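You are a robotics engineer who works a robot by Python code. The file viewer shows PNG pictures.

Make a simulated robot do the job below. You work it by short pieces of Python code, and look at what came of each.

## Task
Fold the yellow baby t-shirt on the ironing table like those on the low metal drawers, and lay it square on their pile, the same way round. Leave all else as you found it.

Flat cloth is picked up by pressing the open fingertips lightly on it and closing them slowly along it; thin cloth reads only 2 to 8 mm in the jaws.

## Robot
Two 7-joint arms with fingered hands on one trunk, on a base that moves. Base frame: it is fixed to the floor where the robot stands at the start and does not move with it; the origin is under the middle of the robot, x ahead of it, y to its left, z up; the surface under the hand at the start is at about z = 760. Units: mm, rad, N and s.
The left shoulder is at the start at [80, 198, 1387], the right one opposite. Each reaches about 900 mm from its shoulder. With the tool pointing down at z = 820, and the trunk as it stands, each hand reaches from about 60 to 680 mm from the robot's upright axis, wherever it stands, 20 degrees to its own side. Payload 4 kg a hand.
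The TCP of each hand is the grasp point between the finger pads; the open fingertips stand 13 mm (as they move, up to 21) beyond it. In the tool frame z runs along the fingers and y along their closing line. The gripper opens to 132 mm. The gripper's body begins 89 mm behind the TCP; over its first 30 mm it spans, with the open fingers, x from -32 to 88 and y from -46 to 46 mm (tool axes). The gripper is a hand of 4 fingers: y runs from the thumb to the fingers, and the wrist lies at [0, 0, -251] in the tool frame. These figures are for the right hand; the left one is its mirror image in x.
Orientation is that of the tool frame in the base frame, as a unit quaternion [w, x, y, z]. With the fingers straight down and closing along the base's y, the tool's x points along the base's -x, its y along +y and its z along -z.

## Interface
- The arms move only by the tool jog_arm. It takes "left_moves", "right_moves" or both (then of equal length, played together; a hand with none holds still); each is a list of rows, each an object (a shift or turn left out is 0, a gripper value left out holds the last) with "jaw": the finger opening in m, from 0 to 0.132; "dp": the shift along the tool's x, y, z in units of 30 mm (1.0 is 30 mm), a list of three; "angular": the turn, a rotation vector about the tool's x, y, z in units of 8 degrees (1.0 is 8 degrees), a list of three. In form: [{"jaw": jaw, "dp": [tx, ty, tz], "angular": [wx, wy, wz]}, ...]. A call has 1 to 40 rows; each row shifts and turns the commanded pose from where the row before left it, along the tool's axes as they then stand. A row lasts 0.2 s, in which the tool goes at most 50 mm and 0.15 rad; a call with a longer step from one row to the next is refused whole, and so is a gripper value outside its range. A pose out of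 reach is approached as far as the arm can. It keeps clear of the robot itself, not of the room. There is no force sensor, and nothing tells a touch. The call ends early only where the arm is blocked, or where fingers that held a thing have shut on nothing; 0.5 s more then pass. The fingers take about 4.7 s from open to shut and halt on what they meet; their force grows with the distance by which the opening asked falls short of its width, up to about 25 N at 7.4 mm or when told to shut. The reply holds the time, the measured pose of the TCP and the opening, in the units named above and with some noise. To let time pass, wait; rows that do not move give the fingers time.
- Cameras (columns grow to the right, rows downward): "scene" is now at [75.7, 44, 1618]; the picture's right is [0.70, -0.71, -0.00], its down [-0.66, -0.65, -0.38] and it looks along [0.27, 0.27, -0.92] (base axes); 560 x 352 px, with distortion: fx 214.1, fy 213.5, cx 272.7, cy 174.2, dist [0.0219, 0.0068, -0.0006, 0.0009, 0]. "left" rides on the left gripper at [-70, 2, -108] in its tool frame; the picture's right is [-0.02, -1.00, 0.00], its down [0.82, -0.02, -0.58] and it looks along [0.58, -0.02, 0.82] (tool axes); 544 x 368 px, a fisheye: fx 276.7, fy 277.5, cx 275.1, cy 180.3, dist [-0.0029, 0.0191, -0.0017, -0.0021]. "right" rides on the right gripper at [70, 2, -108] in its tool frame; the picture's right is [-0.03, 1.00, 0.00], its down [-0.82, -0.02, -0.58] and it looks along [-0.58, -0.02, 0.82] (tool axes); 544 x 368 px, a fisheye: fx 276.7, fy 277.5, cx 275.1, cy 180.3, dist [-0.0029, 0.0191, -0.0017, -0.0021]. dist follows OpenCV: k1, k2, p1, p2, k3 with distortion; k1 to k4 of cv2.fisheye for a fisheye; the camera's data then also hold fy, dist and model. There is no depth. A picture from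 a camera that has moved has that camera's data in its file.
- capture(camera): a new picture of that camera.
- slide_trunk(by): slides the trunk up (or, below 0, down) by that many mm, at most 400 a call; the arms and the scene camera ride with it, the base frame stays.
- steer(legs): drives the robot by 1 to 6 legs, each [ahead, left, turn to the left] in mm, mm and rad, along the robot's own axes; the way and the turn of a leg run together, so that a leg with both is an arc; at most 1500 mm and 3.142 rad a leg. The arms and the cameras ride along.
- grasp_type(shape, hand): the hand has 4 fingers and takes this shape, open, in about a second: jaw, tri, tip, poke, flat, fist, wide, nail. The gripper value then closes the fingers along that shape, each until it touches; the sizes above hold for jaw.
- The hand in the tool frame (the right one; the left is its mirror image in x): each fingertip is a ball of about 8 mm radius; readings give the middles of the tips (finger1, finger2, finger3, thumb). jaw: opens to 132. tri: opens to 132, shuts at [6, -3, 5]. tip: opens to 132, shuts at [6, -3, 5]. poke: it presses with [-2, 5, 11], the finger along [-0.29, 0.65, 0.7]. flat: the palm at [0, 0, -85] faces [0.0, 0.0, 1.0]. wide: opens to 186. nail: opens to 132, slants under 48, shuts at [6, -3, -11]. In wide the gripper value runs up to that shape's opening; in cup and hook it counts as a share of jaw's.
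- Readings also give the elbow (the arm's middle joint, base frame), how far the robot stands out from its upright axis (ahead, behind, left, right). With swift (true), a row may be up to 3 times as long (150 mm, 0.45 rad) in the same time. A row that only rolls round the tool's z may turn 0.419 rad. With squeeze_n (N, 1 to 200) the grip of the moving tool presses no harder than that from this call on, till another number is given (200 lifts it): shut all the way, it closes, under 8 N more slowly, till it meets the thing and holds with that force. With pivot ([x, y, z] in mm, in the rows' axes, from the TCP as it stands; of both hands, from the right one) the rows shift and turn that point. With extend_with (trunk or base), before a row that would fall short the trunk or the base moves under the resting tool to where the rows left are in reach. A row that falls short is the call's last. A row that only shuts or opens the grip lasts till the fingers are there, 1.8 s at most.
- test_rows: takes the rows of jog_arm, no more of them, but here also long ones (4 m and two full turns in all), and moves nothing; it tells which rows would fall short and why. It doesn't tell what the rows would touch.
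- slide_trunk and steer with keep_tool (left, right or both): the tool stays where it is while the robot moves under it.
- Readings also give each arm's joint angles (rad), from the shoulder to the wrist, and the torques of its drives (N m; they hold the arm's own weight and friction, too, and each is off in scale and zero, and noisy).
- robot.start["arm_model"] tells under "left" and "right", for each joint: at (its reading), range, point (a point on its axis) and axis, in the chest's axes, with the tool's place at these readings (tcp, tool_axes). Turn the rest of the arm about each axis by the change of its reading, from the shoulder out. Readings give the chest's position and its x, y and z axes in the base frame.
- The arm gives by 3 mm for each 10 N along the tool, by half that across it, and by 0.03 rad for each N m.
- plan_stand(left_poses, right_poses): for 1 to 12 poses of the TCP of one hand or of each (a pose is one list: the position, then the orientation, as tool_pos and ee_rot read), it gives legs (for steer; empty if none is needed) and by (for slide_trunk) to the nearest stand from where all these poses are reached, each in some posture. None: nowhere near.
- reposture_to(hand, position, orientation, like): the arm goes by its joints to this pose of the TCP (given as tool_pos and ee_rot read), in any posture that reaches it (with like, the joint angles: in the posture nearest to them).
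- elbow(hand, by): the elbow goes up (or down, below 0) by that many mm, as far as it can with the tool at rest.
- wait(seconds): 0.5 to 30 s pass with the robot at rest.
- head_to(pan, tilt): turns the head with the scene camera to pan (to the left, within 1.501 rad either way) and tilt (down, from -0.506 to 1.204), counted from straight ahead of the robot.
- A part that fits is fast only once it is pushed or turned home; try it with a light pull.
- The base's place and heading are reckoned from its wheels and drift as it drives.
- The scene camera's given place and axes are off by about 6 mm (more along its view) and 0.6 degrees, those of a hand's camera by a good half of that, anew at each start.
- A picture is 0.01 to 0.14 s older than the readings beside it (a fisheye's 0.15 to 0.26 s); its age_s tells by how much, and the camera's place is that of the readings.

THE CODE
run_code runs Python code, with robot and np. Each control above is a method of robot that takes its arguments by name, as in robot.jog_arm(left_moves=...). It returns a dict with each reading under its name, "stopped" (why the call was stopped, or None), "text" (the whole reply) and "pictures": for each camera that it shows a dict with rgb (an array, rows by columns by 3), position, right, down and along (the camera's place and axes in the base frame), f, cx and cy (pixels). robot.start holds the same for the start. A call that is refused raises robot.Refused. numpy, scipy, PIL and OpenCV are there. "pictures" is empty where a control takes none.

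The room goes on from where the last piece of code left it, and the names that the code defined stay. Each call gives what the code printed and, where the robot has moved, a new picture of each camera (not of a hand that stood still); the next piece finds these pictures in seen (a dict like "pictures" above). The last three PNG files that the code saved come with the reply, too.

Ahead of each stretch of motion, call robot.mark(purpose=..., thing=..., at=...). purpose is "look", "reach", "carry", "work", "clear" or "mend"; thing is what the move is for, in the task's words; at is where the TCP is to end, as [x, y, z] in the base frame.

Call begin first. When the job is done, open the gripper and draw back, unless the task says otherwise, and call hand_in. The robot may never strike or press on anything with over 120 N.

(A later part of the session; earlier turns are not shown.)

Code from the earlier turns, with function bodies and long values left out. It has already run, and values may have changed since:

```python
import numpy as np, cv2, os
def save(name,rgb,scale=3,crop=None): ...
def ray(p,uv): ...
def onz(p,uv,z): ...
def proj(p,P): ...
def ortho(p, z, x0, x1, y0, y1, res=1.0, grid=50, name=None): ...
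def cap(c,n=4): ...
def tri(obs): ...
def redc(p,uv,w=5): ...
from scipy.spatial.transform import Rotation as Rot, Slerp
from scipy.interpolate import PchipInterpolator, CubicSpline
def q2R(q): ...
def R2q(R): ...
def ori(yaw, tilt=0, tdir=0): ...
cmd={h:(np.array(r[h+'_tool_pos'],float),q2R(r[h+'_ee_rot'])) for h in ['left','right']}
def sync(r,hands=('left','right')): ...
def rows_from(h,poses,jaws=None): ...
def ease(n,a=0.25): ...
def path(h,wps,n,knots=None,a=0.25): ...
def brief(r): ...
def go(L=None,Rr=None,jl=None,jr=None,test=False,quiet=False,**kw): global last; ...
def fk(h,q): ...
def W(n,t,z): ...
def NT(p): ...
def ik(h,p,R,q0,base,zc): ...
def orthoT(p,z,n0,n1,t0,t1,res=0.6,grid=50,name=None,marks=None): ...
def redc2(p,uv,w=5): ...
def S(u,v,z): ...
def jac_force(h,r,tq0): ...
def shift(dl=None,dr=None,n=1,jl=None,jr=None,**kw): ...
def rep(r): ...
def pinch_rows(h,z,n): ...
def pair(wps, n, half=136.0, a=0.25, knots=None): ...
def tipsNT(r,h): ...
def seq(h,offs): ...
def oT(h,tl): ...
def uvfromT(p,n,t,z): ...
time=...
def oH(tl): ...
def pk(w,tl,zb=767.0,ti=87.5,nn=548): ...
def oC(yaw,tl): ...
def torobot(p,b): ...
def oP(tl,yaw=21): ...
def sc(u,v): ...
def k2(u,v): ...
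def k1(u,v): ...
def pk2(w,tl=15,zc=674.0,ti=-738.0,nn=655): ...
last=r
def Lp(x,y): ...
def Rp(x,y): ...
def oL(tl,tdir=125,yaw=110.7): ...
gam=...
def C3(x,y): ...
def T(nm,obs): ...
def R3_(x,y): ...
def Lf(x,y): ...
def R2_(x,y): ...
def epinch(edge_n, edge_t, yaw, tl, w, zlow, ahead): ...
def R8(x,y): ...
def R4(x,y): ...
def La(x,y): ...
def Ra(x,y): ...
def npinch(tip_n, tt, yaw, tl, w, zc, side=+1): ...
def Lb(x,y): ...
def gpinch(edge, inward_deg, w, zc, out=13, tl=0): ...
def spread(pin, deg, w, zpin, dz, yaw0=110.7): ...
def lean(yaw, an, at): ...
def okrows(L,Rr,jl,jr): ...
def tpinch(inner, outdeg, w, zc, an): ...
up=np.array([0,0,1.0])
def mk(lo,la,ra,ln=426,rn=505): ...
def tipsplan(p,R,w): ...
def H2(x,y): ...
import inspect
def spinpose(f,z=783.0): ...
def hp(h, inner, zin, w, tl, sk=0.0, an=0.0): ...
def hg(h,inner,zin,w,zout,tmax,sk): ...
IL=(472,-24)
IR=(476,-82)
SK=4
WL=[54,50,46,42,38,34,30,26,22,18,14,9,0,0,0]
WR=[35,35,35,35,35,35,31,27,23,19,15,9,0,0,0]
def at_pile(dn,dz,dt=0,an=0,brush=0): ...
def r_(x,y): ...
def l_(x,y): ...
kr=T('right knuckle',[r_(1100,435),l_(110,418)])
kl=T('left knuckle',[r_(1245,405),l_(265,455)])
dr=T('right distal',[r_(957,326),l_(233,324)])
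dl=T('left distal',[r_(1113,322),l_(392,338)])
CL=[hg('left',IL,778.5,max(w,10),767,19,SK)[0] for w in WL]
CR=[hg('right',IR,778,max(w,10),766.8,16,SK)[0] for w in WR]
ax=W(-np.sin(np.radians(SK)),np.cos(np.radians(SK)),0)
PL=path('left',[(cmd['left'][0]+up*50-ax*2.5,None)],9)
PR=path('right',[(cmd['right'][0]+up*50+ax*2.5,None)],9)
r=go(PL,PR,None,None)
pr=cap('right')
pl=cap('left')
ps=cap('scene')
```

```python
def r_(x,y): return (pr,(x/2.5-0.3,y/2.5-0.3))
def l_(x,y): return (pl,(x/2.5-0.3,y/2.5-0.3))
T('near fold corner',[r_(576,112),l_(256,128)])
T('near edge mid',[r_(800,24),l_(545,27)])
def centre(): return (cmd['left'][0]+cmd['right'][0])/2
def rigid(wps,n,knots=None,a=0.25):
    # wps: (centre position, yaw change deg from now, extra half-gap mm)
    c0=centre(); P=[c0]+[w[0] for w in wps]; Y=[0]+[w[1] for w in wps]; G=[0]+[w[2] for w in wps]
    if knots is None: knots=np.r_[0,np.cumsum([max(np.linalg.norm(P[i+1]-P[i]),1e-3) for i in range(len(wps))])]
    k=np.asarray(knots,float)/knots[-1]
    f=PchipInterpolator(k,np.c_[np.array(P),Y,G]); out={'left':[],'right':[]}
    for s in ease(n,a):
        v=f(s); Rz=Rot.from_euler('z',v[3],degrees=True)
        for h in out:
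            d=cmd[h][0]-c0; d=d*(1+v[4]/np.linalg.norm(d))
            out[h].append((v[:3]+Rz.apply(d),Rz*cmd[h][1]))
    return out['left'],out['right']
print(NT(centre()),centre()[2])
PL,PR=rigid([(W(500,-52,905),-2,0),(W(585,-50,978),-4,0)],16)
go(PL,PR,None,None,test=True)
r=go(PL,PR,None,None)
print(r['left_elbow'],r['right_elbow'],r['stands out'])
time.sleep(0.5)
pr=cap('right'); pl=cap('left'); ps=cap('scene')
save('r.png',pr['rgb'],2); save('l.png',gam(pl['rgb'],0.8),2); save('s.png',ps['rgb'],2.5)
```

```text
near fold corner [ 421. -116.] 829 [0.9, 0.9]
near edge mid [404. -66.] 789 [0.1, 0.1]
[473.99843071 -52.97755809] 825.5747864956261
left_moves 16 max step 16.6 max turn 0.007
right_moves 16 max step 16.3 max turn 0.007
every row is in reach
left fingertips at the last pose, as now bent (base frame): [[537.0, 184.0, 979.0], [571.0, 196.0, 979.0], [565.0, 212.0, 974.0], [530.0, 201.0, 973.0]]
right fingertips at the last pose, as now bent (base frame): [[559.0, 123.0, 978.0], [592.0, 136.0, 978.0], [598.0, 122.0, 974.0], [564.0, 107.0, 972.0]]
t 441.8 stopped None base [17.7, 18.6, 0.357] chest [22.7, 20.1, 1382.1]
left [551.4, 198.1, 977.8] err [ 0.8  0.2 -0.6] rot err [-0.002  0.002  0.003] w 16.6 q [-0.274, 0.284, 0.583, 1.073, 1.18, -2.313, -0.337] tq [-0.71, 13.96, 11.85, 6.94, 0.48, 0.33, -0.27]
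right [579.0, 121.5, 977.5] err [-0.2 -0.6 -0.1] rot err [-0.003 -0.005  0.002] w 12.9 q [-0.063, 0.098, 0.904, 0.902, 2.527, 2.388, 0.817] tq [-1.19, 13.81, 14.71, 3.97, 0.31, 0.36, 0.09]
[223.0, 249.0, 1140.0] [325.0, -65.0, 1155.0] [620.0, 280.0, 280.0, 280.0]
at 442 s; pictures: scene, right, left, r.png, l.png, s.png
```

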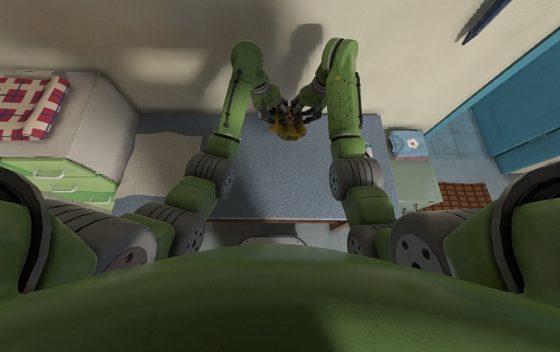

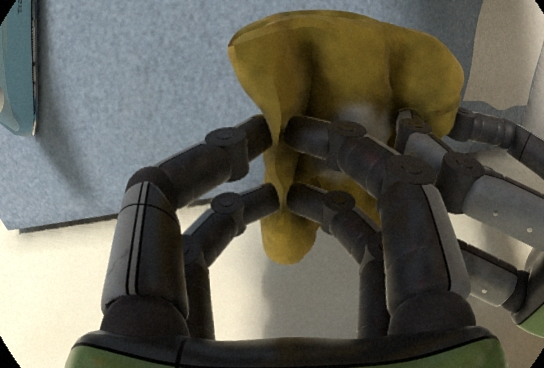

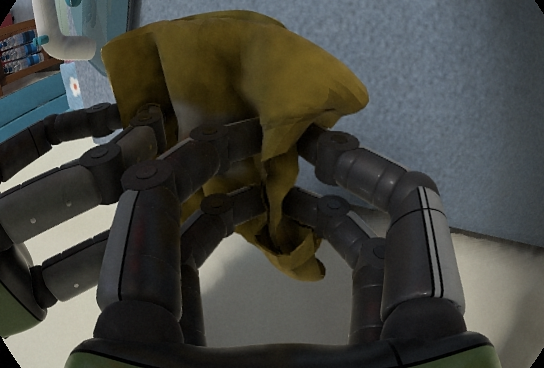

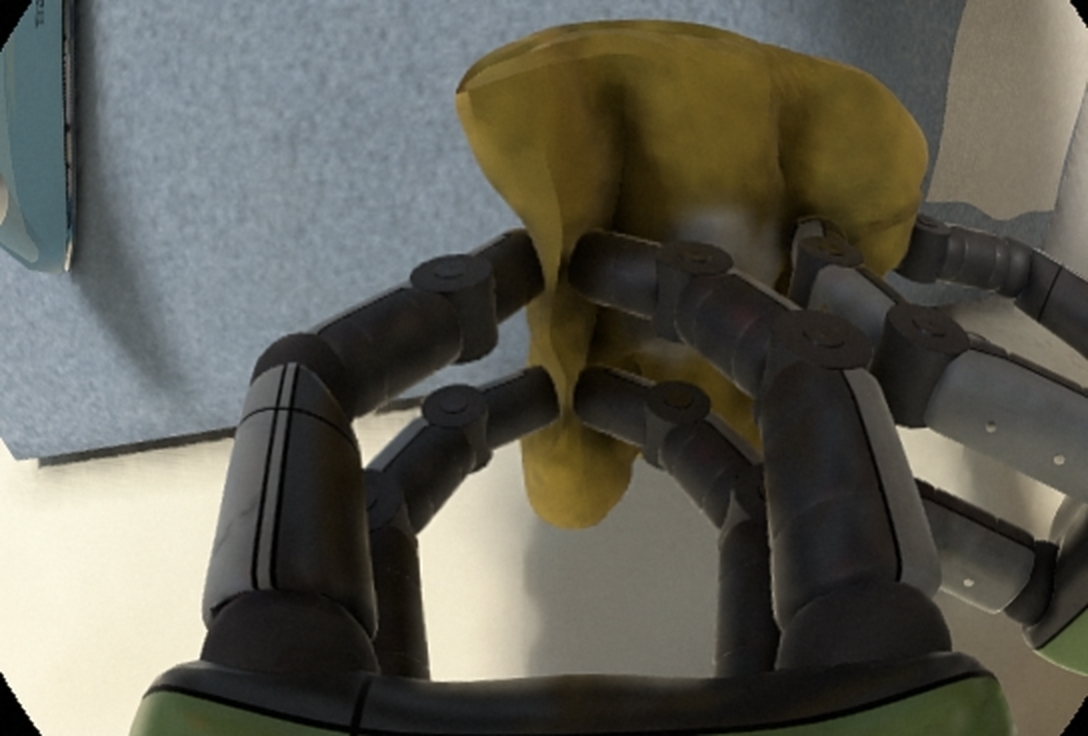

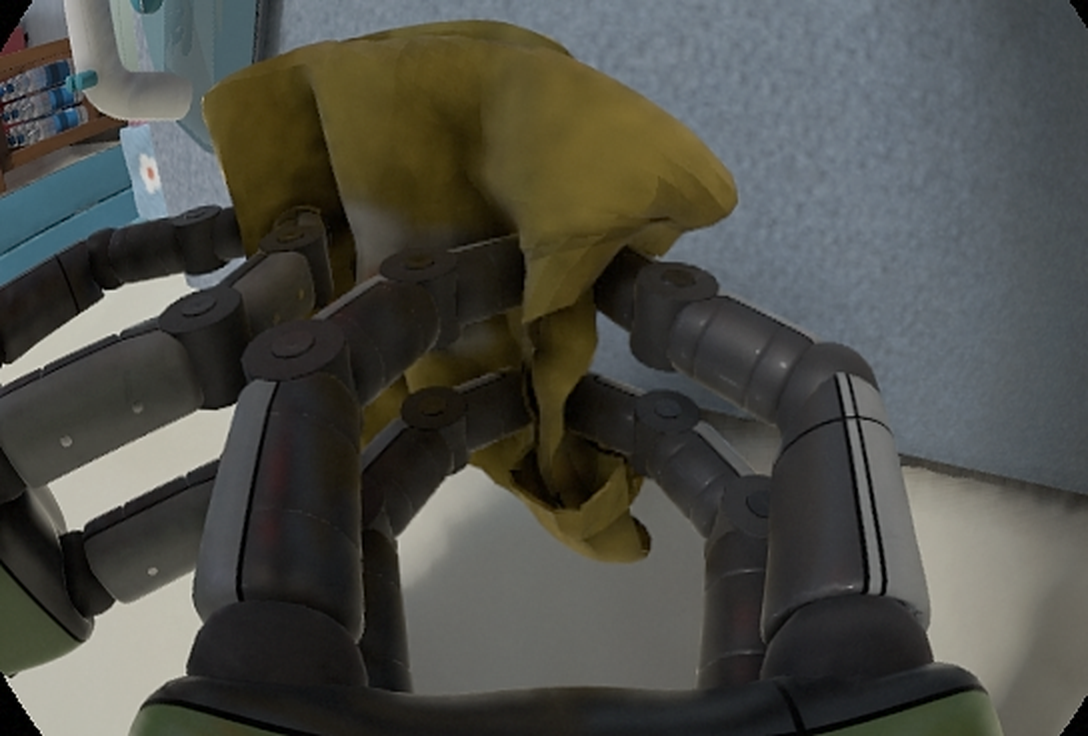

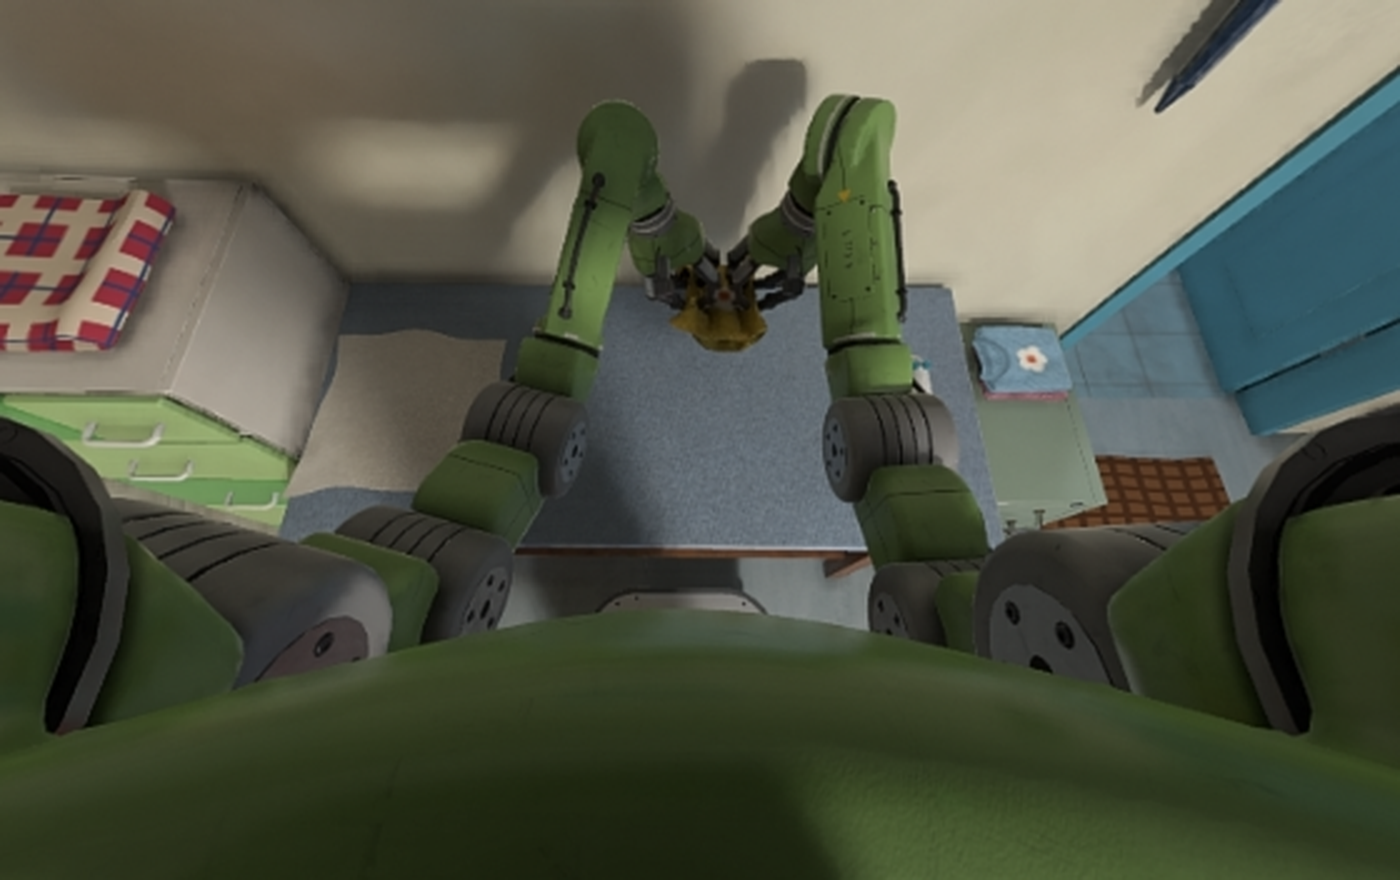

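```python
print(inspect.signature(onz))
def s_(x,y,z): 
    P=onz(ps,(x/2.5-0.3,y/2.5-0.3),z); P=np.array(P).reshape(-1); return NT(P).round(0)
for nm,a in {'front edge l':(520,546,760),'front edge r':(860,548,760),'front right':(998,548,760),'back l':(352,283,760),'back r':(948,288,760),'leg foot':(828,574,0),'leg foot2':(826,562,0),'base front':(680,592,300),'mat':(1098,457,0),'mat2':(1213,458,0),'mat3':(1045,525,0),'mat4':(1230,515,0),'drawer fr':(1103,503,620),'flower':(1031,358,657)}.items(): print(nm,s_(*a))
for x,y in [(1158,110),(1250,0)]:
    a=np.array(onz(ps,(x/2.5,y/2.5),1000)).reshape(-1); c=np.array(ps['position']); d=a-c
    k=(757-NT(c)[0])/NT(d)[0]; P=c+k*d; print('wall thing',NT(P).round(0),P[2].round(0))
```

```text
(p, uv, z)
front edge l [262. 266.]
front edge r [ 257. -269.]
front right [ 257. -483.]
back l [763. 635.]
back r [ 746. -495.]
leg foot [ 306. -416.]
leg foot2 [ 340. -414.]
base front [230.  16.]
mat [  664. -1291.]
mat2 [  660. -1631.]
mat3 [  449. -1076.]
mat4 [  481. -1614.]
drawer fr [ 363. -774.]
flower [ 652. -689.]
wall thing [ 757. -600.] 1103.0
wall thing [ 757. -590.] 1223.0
at 442 s; pictures: none, as the robot has not moved
```

```python
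r=robot.steer(legs=[[-2,-545,0]]); last=r
print(r['stopped']); sync(r); brief(r)
b=r['robot x, y, heading']; print(NT(np.array([b[0],b[1],0])), NT(centre()))
time.sleep(0.6)
pr=cap('right'); pl=cap('left'); ps=cap('scene')
save('r.png',pr['rgb'],2.5); save('l.png',gam(pl['rgb'],0.8),2.5); save('s.png',ps['rgb'],2.5)
```

```text
None
t 445.7 stopped None base [215.3, -501.2, 0.363] chest [216.5, -497.6, 1382.0]
left [743.7, -314.9, 978.0] err [0. 0. 0.] rot err [0. 0. 0.] w 16.6 q [-0.272, 0.284, 0.583, 1.075, 1.182, -2.316, -0.337] tq [-1.2, 14.52, 11.57, 6.97, 0.54, 0.34, -0.21]
right [772.1, -391.4, 977.7] err [0. 0. 0.] rot err [0. 0. 0.] w 12.9 q [-0.061, 0.101, 0.902, 0.901, 2.532, 2.386, 0.817] tq [-0.57, 12.68, 15.37, 3.47, 0.28, 0.34, 0.02]
[  24.23950814 -544.94768212] [ 584.14338989 -598.25064359]
at 446 s; pictures: scene, right, left, r.png, l.png, s.png
```

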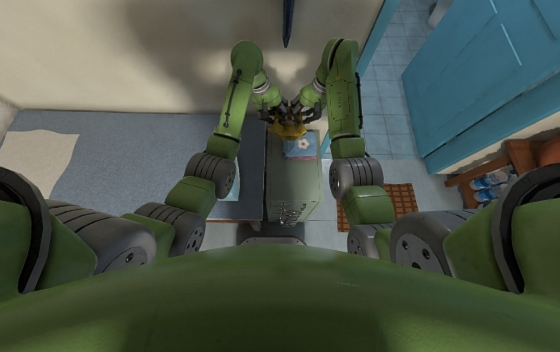

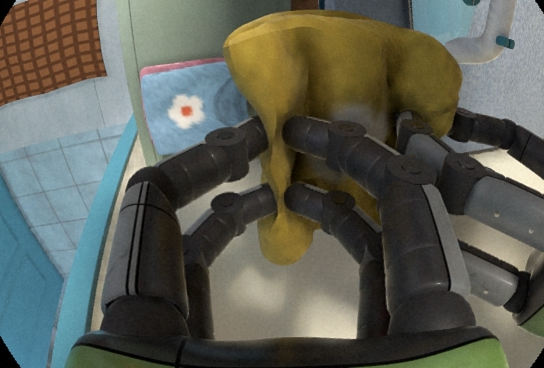

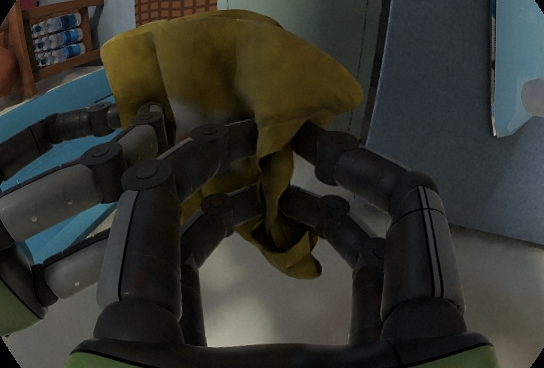

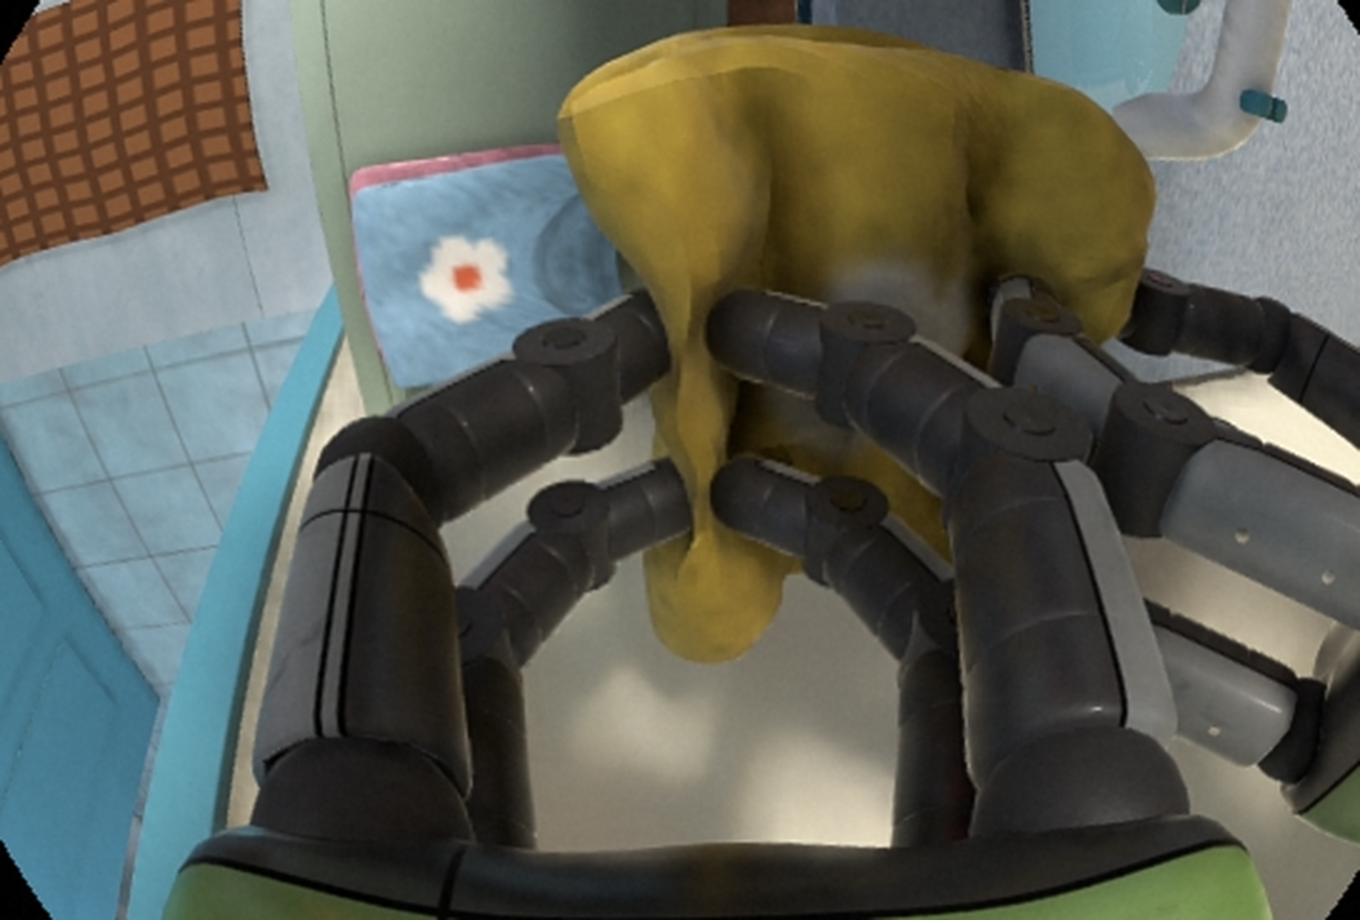

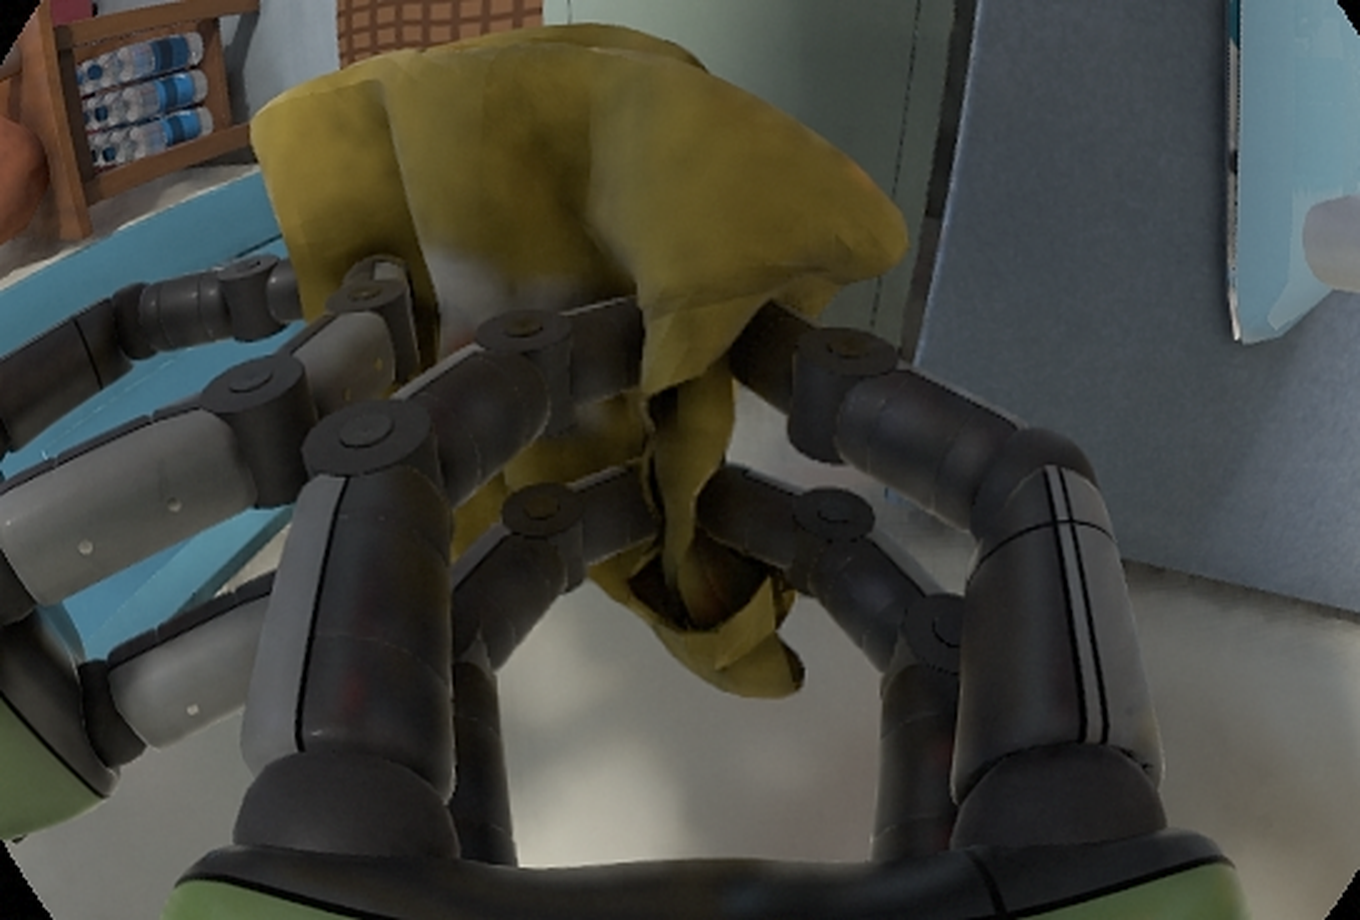

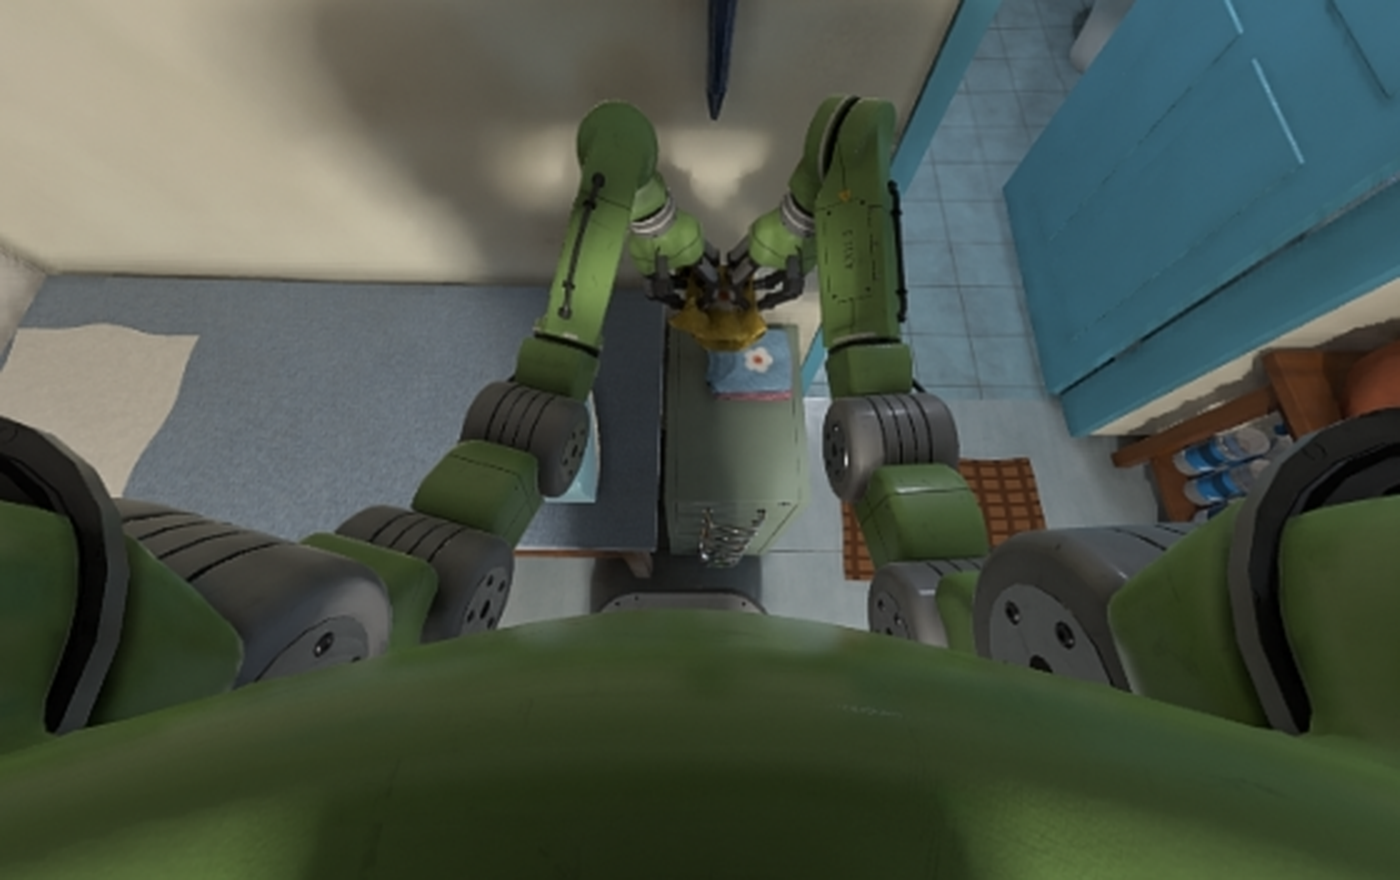

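```python
def r_(x,y): return (pr,(x/2.5-0.3,y/2.5-0.3))
def sc(x,y): return (ps,(x/2.5-0.3,y/2.5-0.3))
T('flower',[r_(466,277),sc(759,359)])
orthoT(pr,657,540,800,-830,-500,0.4,50,name='o.png')
orthoT(ps,657,540,800,-830,-500,0.4,50,name='o2.png')
for nm,a in {'mat near':(846,580,0),'mat far':(962,460,0),'table edge':(656,550,760),'table edge back':(665,300,760),'iron':(597,500,775),'handles':(715,566,100),'drawers front':(700,500,620)}.items(): print(nm,s_(*a))
c=np.array(ps['position']); a=np.array(onz(ps,(715/2.5,120/2.5),1000)).reshape(-1); d=a-c
for n_ in (700,720,740,757):
    k=(n_-NT(c)[0])/NT(d)[0]; P=c+k*d
    f=(n_-115)/(757-115); print(n_,NT(P).round(0),P[2].round(0),'| earlier ray t',round(11+f*(-611)),'z',round(1618+f*(1103-1618)))
print(NT(r['left_elbow']),r['left_elbow'][2],r['left_fingertips'],r['right_fingertips'])
```

```text
flower [ 670. -702.] 629 [0.3, 0.3]
mat near [  291. -1019.]
mat far [  661. -1422.]
table edge [ 253. -502.]
table edge back [ 722. -509.]
iron [ 329. -407.]
handles [ 315. -633.]
drawers front [ 370. -577.]
700 [ 700. -582.] 1147.0 | earlier ray t -546 z 1149
720 [ 720. -584.] 1131.0 | earlier ray t -565 z 1133
740 [ 740. -585.] 1115.0 | earlier ray t -584 z 1117
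757 [ 757. -586.] 1102.0 | earlier ray t -600 z 1103
[ 293.12453982 -398.32650446] 1140.0 [[-18.2, 9.3, 2.0], [18.4, 10.5, 3.3], [18.0, -7.4, 1.7], [-18.5, -10.7, 2.5]] [[18.1, 8.4, 1.4], [-18.4, 7.5, 2.0], [-18.3, -8.1, 2.2], [18.9, -10.1, 2.7]]
at 446 s; pictures: o.png, o2.png
```

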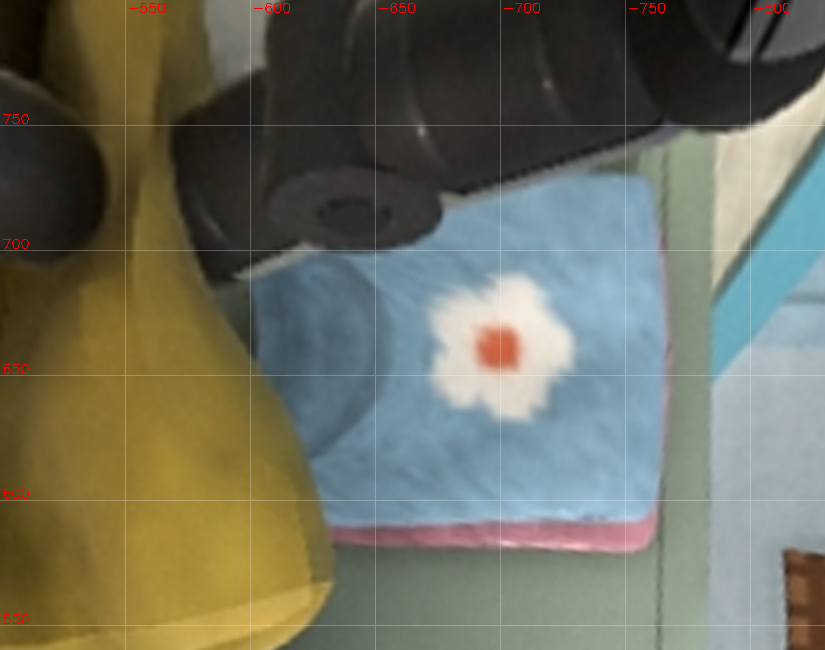

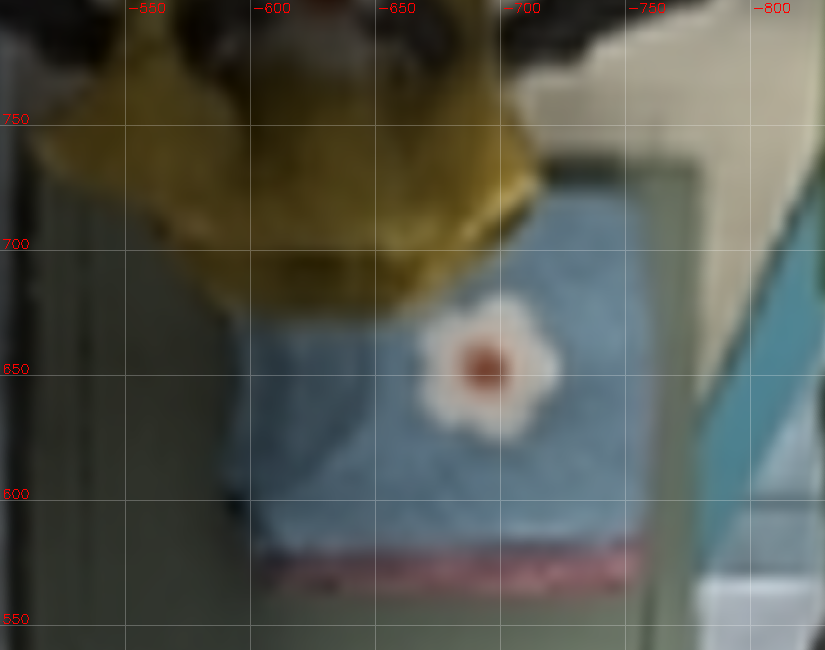

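```python
save('s.png',ps['rgb'],7,crop=(290,0,420,175))
for nm,a in {'frame foot l':(803,398,0),'frame foot r':(828,398,0)}.items(): print(nm,s_(*a))
qL=np.array(r['left_joint angles']); qR=np.array(r['right_joint angles'])
bb=W(24,-700,0)
for zc in (1160,1190,1220):
  for h,q0,s in (('left',qL,1),('right',qR,-1)):
    p=W(662,-700+s*40,678); R=cmd[h][1]
    q,e=ik(h,p,R,q0,[bb[0],bb[1],0.363],zc)
    pts=fk(h,q)[2]; Pw=Rot.from_euler('z',0.363).apply(pts+np.array([4,0,0]))+np.array([bb[0],bb[1],zc])
    print(zc,h,q.round(2),round(e,1),'elbow',NT(Pw[3]).round(0),Pw[3][2].round(0),'wrist',NT(Pw[5]).round(0),Pw[5][2].round(0))
```

```text
frame foot l [ 877. -941.]
frame foot r [  877. -1023.]
1160 left [-0.13  0.67  0.19  0.73  0.93 -1.87 -0.83] 0.1 elbow [ 358. -537.] 947.0 wrist [ 661. -578.] 916.0
1160 right [-0.16  0.63  0.35  0.56  2.84  1.82  1.14] 0.1 elbow [ 362. -858.] 962.0 wrist [ 662. -809.] 920.0
1190 left [-0.13  0.72  0.11  0.65  0.86 -1.73 -0.93] 0.1 elbow [ 363. -538.] 979.0 wrist [ 661. -578.] 916.0
1190 right [-0.16  0.81 -0.08  0.78  2.86  1.78  1.15] 0.7 elbow [ 363. -857.] 974.0 wrist [ 662. -808.] 920.0
1220 left [-0.13  0.83 -0.01  0.53  0.8  -1.56 -1.05] 0.2 elbow [ 374. -540.] 1019.0 wrist [ 661. -578.] 916.0
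1220 right [-0.18  0.86 -0.2   0.8   2.86  1.68  1.2 ] 11.8 elbow [ 359. -853.] 999.0 wrist [ 653. -799.] 927.0
at 446 s; pictures: s.png
```

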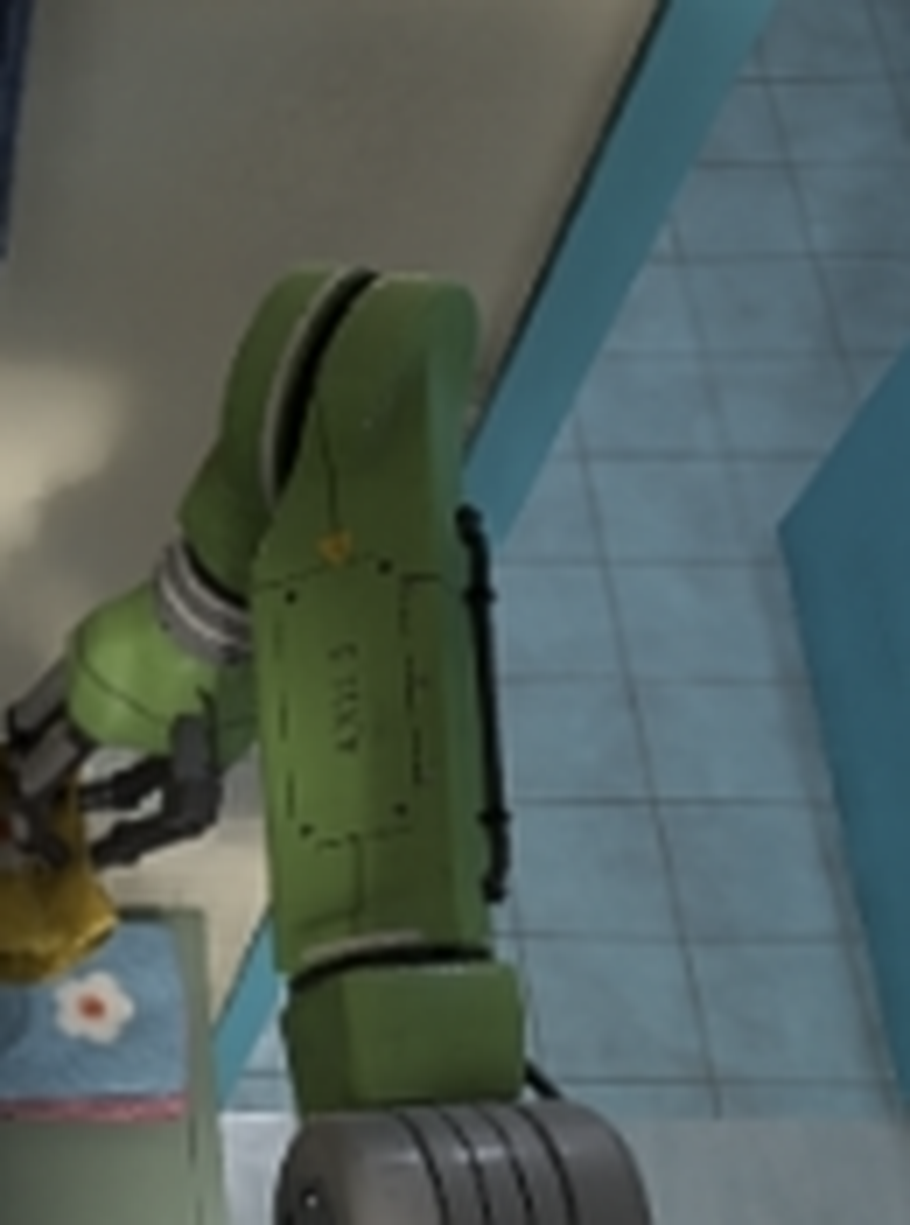

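```python
r=robot.steer(legs=[[0,-143,0]]); last=r
print(r['stopped']); sync(r); b=r['robot x, y, heading']; print(NT(np.array([b[0],b[1],0])),b[2], NT(centre()), NT(r['left_elbow']))
if not r['stopped']:
    time.sleep(0.3); ps1=cap('scene',2); pl1=cap('left',2)
    r=robot.slide_trunk(by=-228); last=r
    print(r['stopped']); sync(r); brief(r); print(NT(centre()),centre()[2],NT(r['left_elbow']),r['left_elbow'][2])
time.sleep(0.6)
pr=cap('right'); pl=cap('left'); ps=cap('scene')
save('r.png',pr['rgb'],2.5); save('l.png',gam(pl['rgb'],0.8),2.5); save('s.png',ps['rgb'],2.5)
```

```text
stopped in leg 1: the robot was blocked (the scanner: something stands in the base's way); the commanded pose is now the measured one
[  19.85412841 -585.40962034] 0.367 [ 584.43327462 -638.92915102] [ 293.49566187 -436.95113738]
at 452 s; pictures: scene, right, left, r.png, l.png, s.png
```

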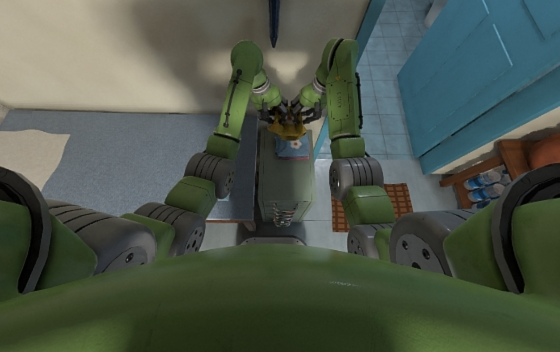

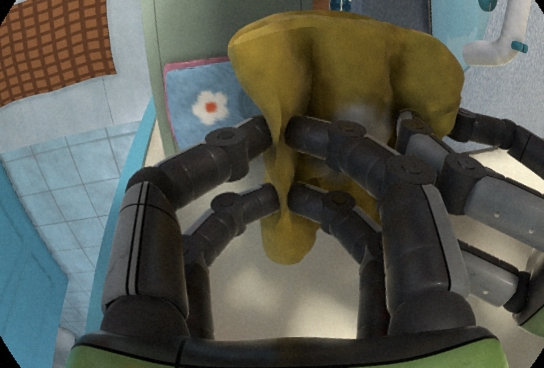

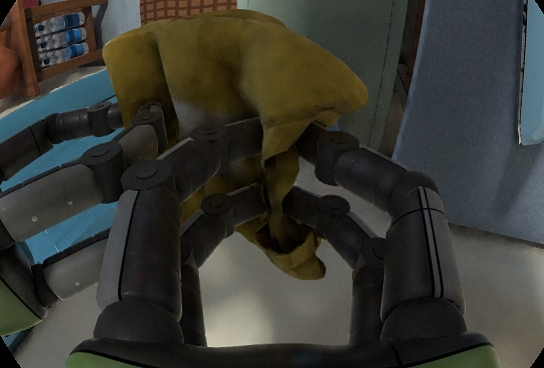

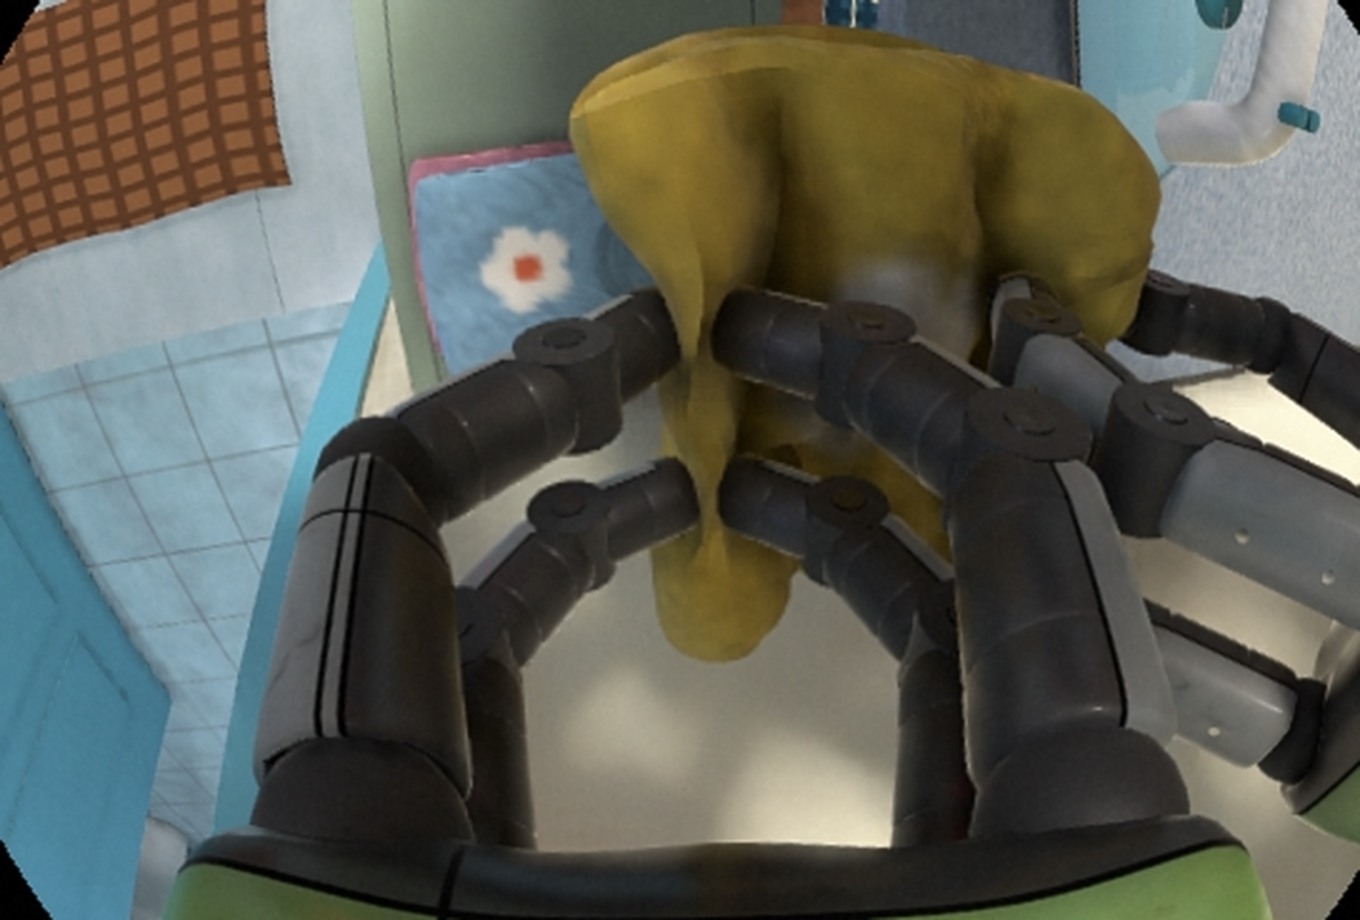

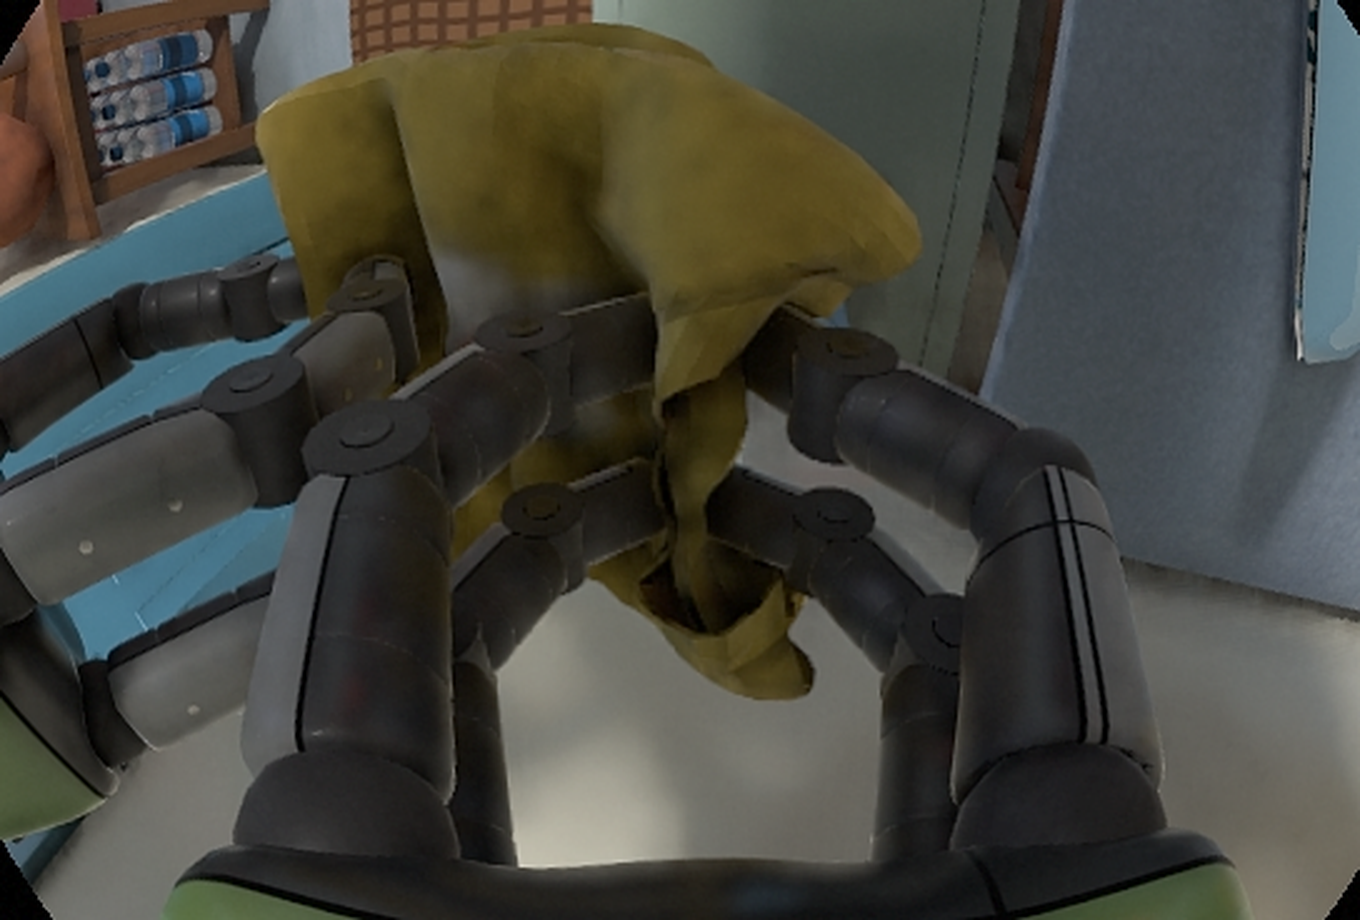

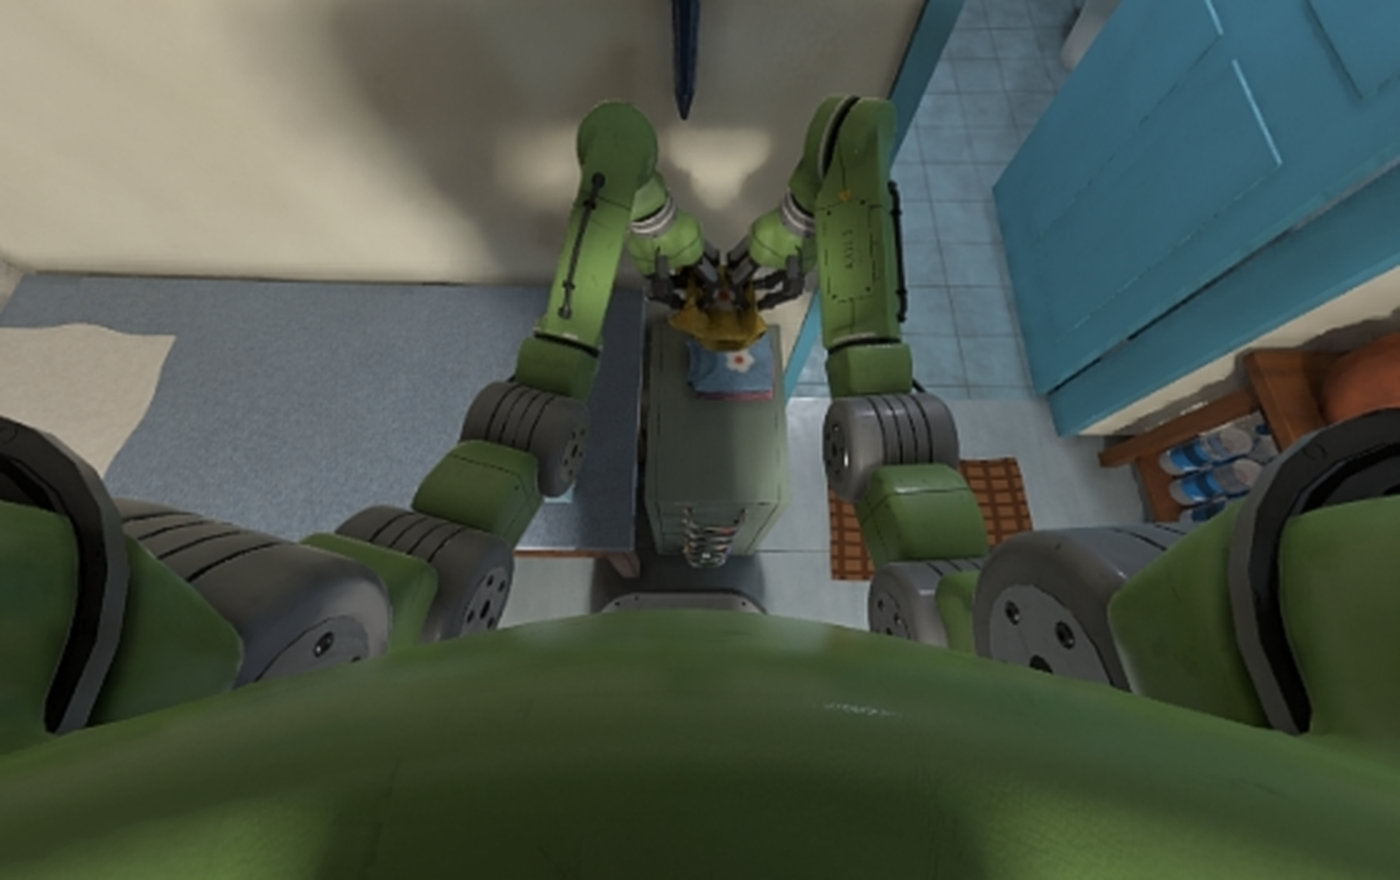

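```python
print(r['text'][:300]); 
b=r['robot x, y, heading']
qL=np.array(r['left_joint angles']); qR=np.array(r['right_joint angles'])
print(NT(cmd['left'][0]),NT(cmd['right'][0]))
Rz=Rot.from_euler('z',-0.55,degrees=True)
for zc in (1150,1180,1210):
  for h,q0,s in (('left',qL,1),('right',qR,-1)):
    p=W(662,-700+s*40,678); R=Rz*cmd[h][1]
    q,e=ik(h,p,R,q0,b,zc)
    pts=fk(h,q)[2]; Pw=Rot.from_euler('z',b[2]).apply(pts+np.array([4,0,0]))+np.array([b[0],b[1],zc])
    print(zc,h,q.round(2),round(e,1),'elbow',NT(Pw[3]).round(0),Pw[3][2].round(0),'j5',NT(Pw[4]).round(0),Pw[4][2].round(0),'wrist',NT(Pw[5]).round(0),Pw[5][2].round(0))
# iron handle from the two hand cameras' and the earlier views
def r_(x,y): return (pr,(x/2.5-0.3,y/2.5-0.3))
def l_(x,y): return (pl,(x/2.5-0.3,y/2.5-0.3))
for z in (860,900): print('handle front',z,NT(np.array(onz(pr,(1260/2.5,130/2.5),z)).reshape(-1)).round(0))
print('sole',NT(np.array(onz(pl,(1298/2.5,355/2.5),765)).reshape(-1)).round(0),NT(np.array(onz(pl,(1303/2.5,20/2.5),765)).reshape(-1)).round(0))
print('table edge',NT(np.array(onz(pl,(985/2.5,395/2.5),760)).reshape(-1)).round(0))
orthoT(pr,657,540,800,-830,-500,0.4,50,name='o.png')
```

```text
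clock: 449.1
left_tool_pos: [758.4, -352.9, 978.0]
left_ee_rot: [0.162, 0.969, 0.183, 0.031]
left_width: 16.6
left_shape: jaw
left_fingertips: [[-18.2, 9.3, 2.0], [18.4, 10.5, 3.3], [18.0, -7.4, 1.7], [-18.5, -10.7, 2.5]]
left_joint angles: [-0.272, 0.284, 0.583, 1.075, 1.182, -2.316, -0.337]
left_j
[ 584.69948061 -598.19352   ] [ 584.16706862 -679.66478204]
1150 left [-0.33  0.93  0.02  0.52  0.81 -1.64 -0.8 ] 0.2 elbow [ 377. -482.] 982.0 j5 [ 466. -512.] 936.0 wrist [ 661. -578.] 916.0
1150 right [0.05 0.59 0.42 0.58 2.78 1.95 0.9 ] 0.1 elbow [ 356. -795.] 951.0 j5 [ 454. -800.] 916.0 wrist [ 662. -809.] 920.0
1180 left [-0.33  1.11 -0.17  0.36  0.74 -1.41 -0.95] 1.5 elbow [ 391. -487.] 1035.0 j5 [ 470. -514.] 973.0 wrist [ 659. -578.] 916.0
1180 right [0.05 0.64 0.32 0.54 2.84 1.83 0.93] 0.1 elbow [ 360. -795.] 978.0 j5 [ 455. -800.] 935.0 wrist [ 662. -809.] 920.0
1210 left [-0.33  1.09 -0.21  0.33  0.71 -1.29 -1.01] 10.2 elbow [ 386. -487.] 1056.0 j5 [ 462. -512.] 989.0 wrist [ 646. -575.] 918.0
1210 right [ 0.05  0.84 -0.15  0.77  2.86  1.77  0.95] 1.8 elbow [ 362. -795.] 991.0 j5 [ 455. -799.] 944.0 wrist [ 661. -807.] 921.0
handle front 860 [ 528. -318.]
handle front 900 [ 526. -389.]
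sole [ 608. -354.] [ 458. -404.]
table edge [ 676. -510.]
at 452 s; pictures: o.png
```

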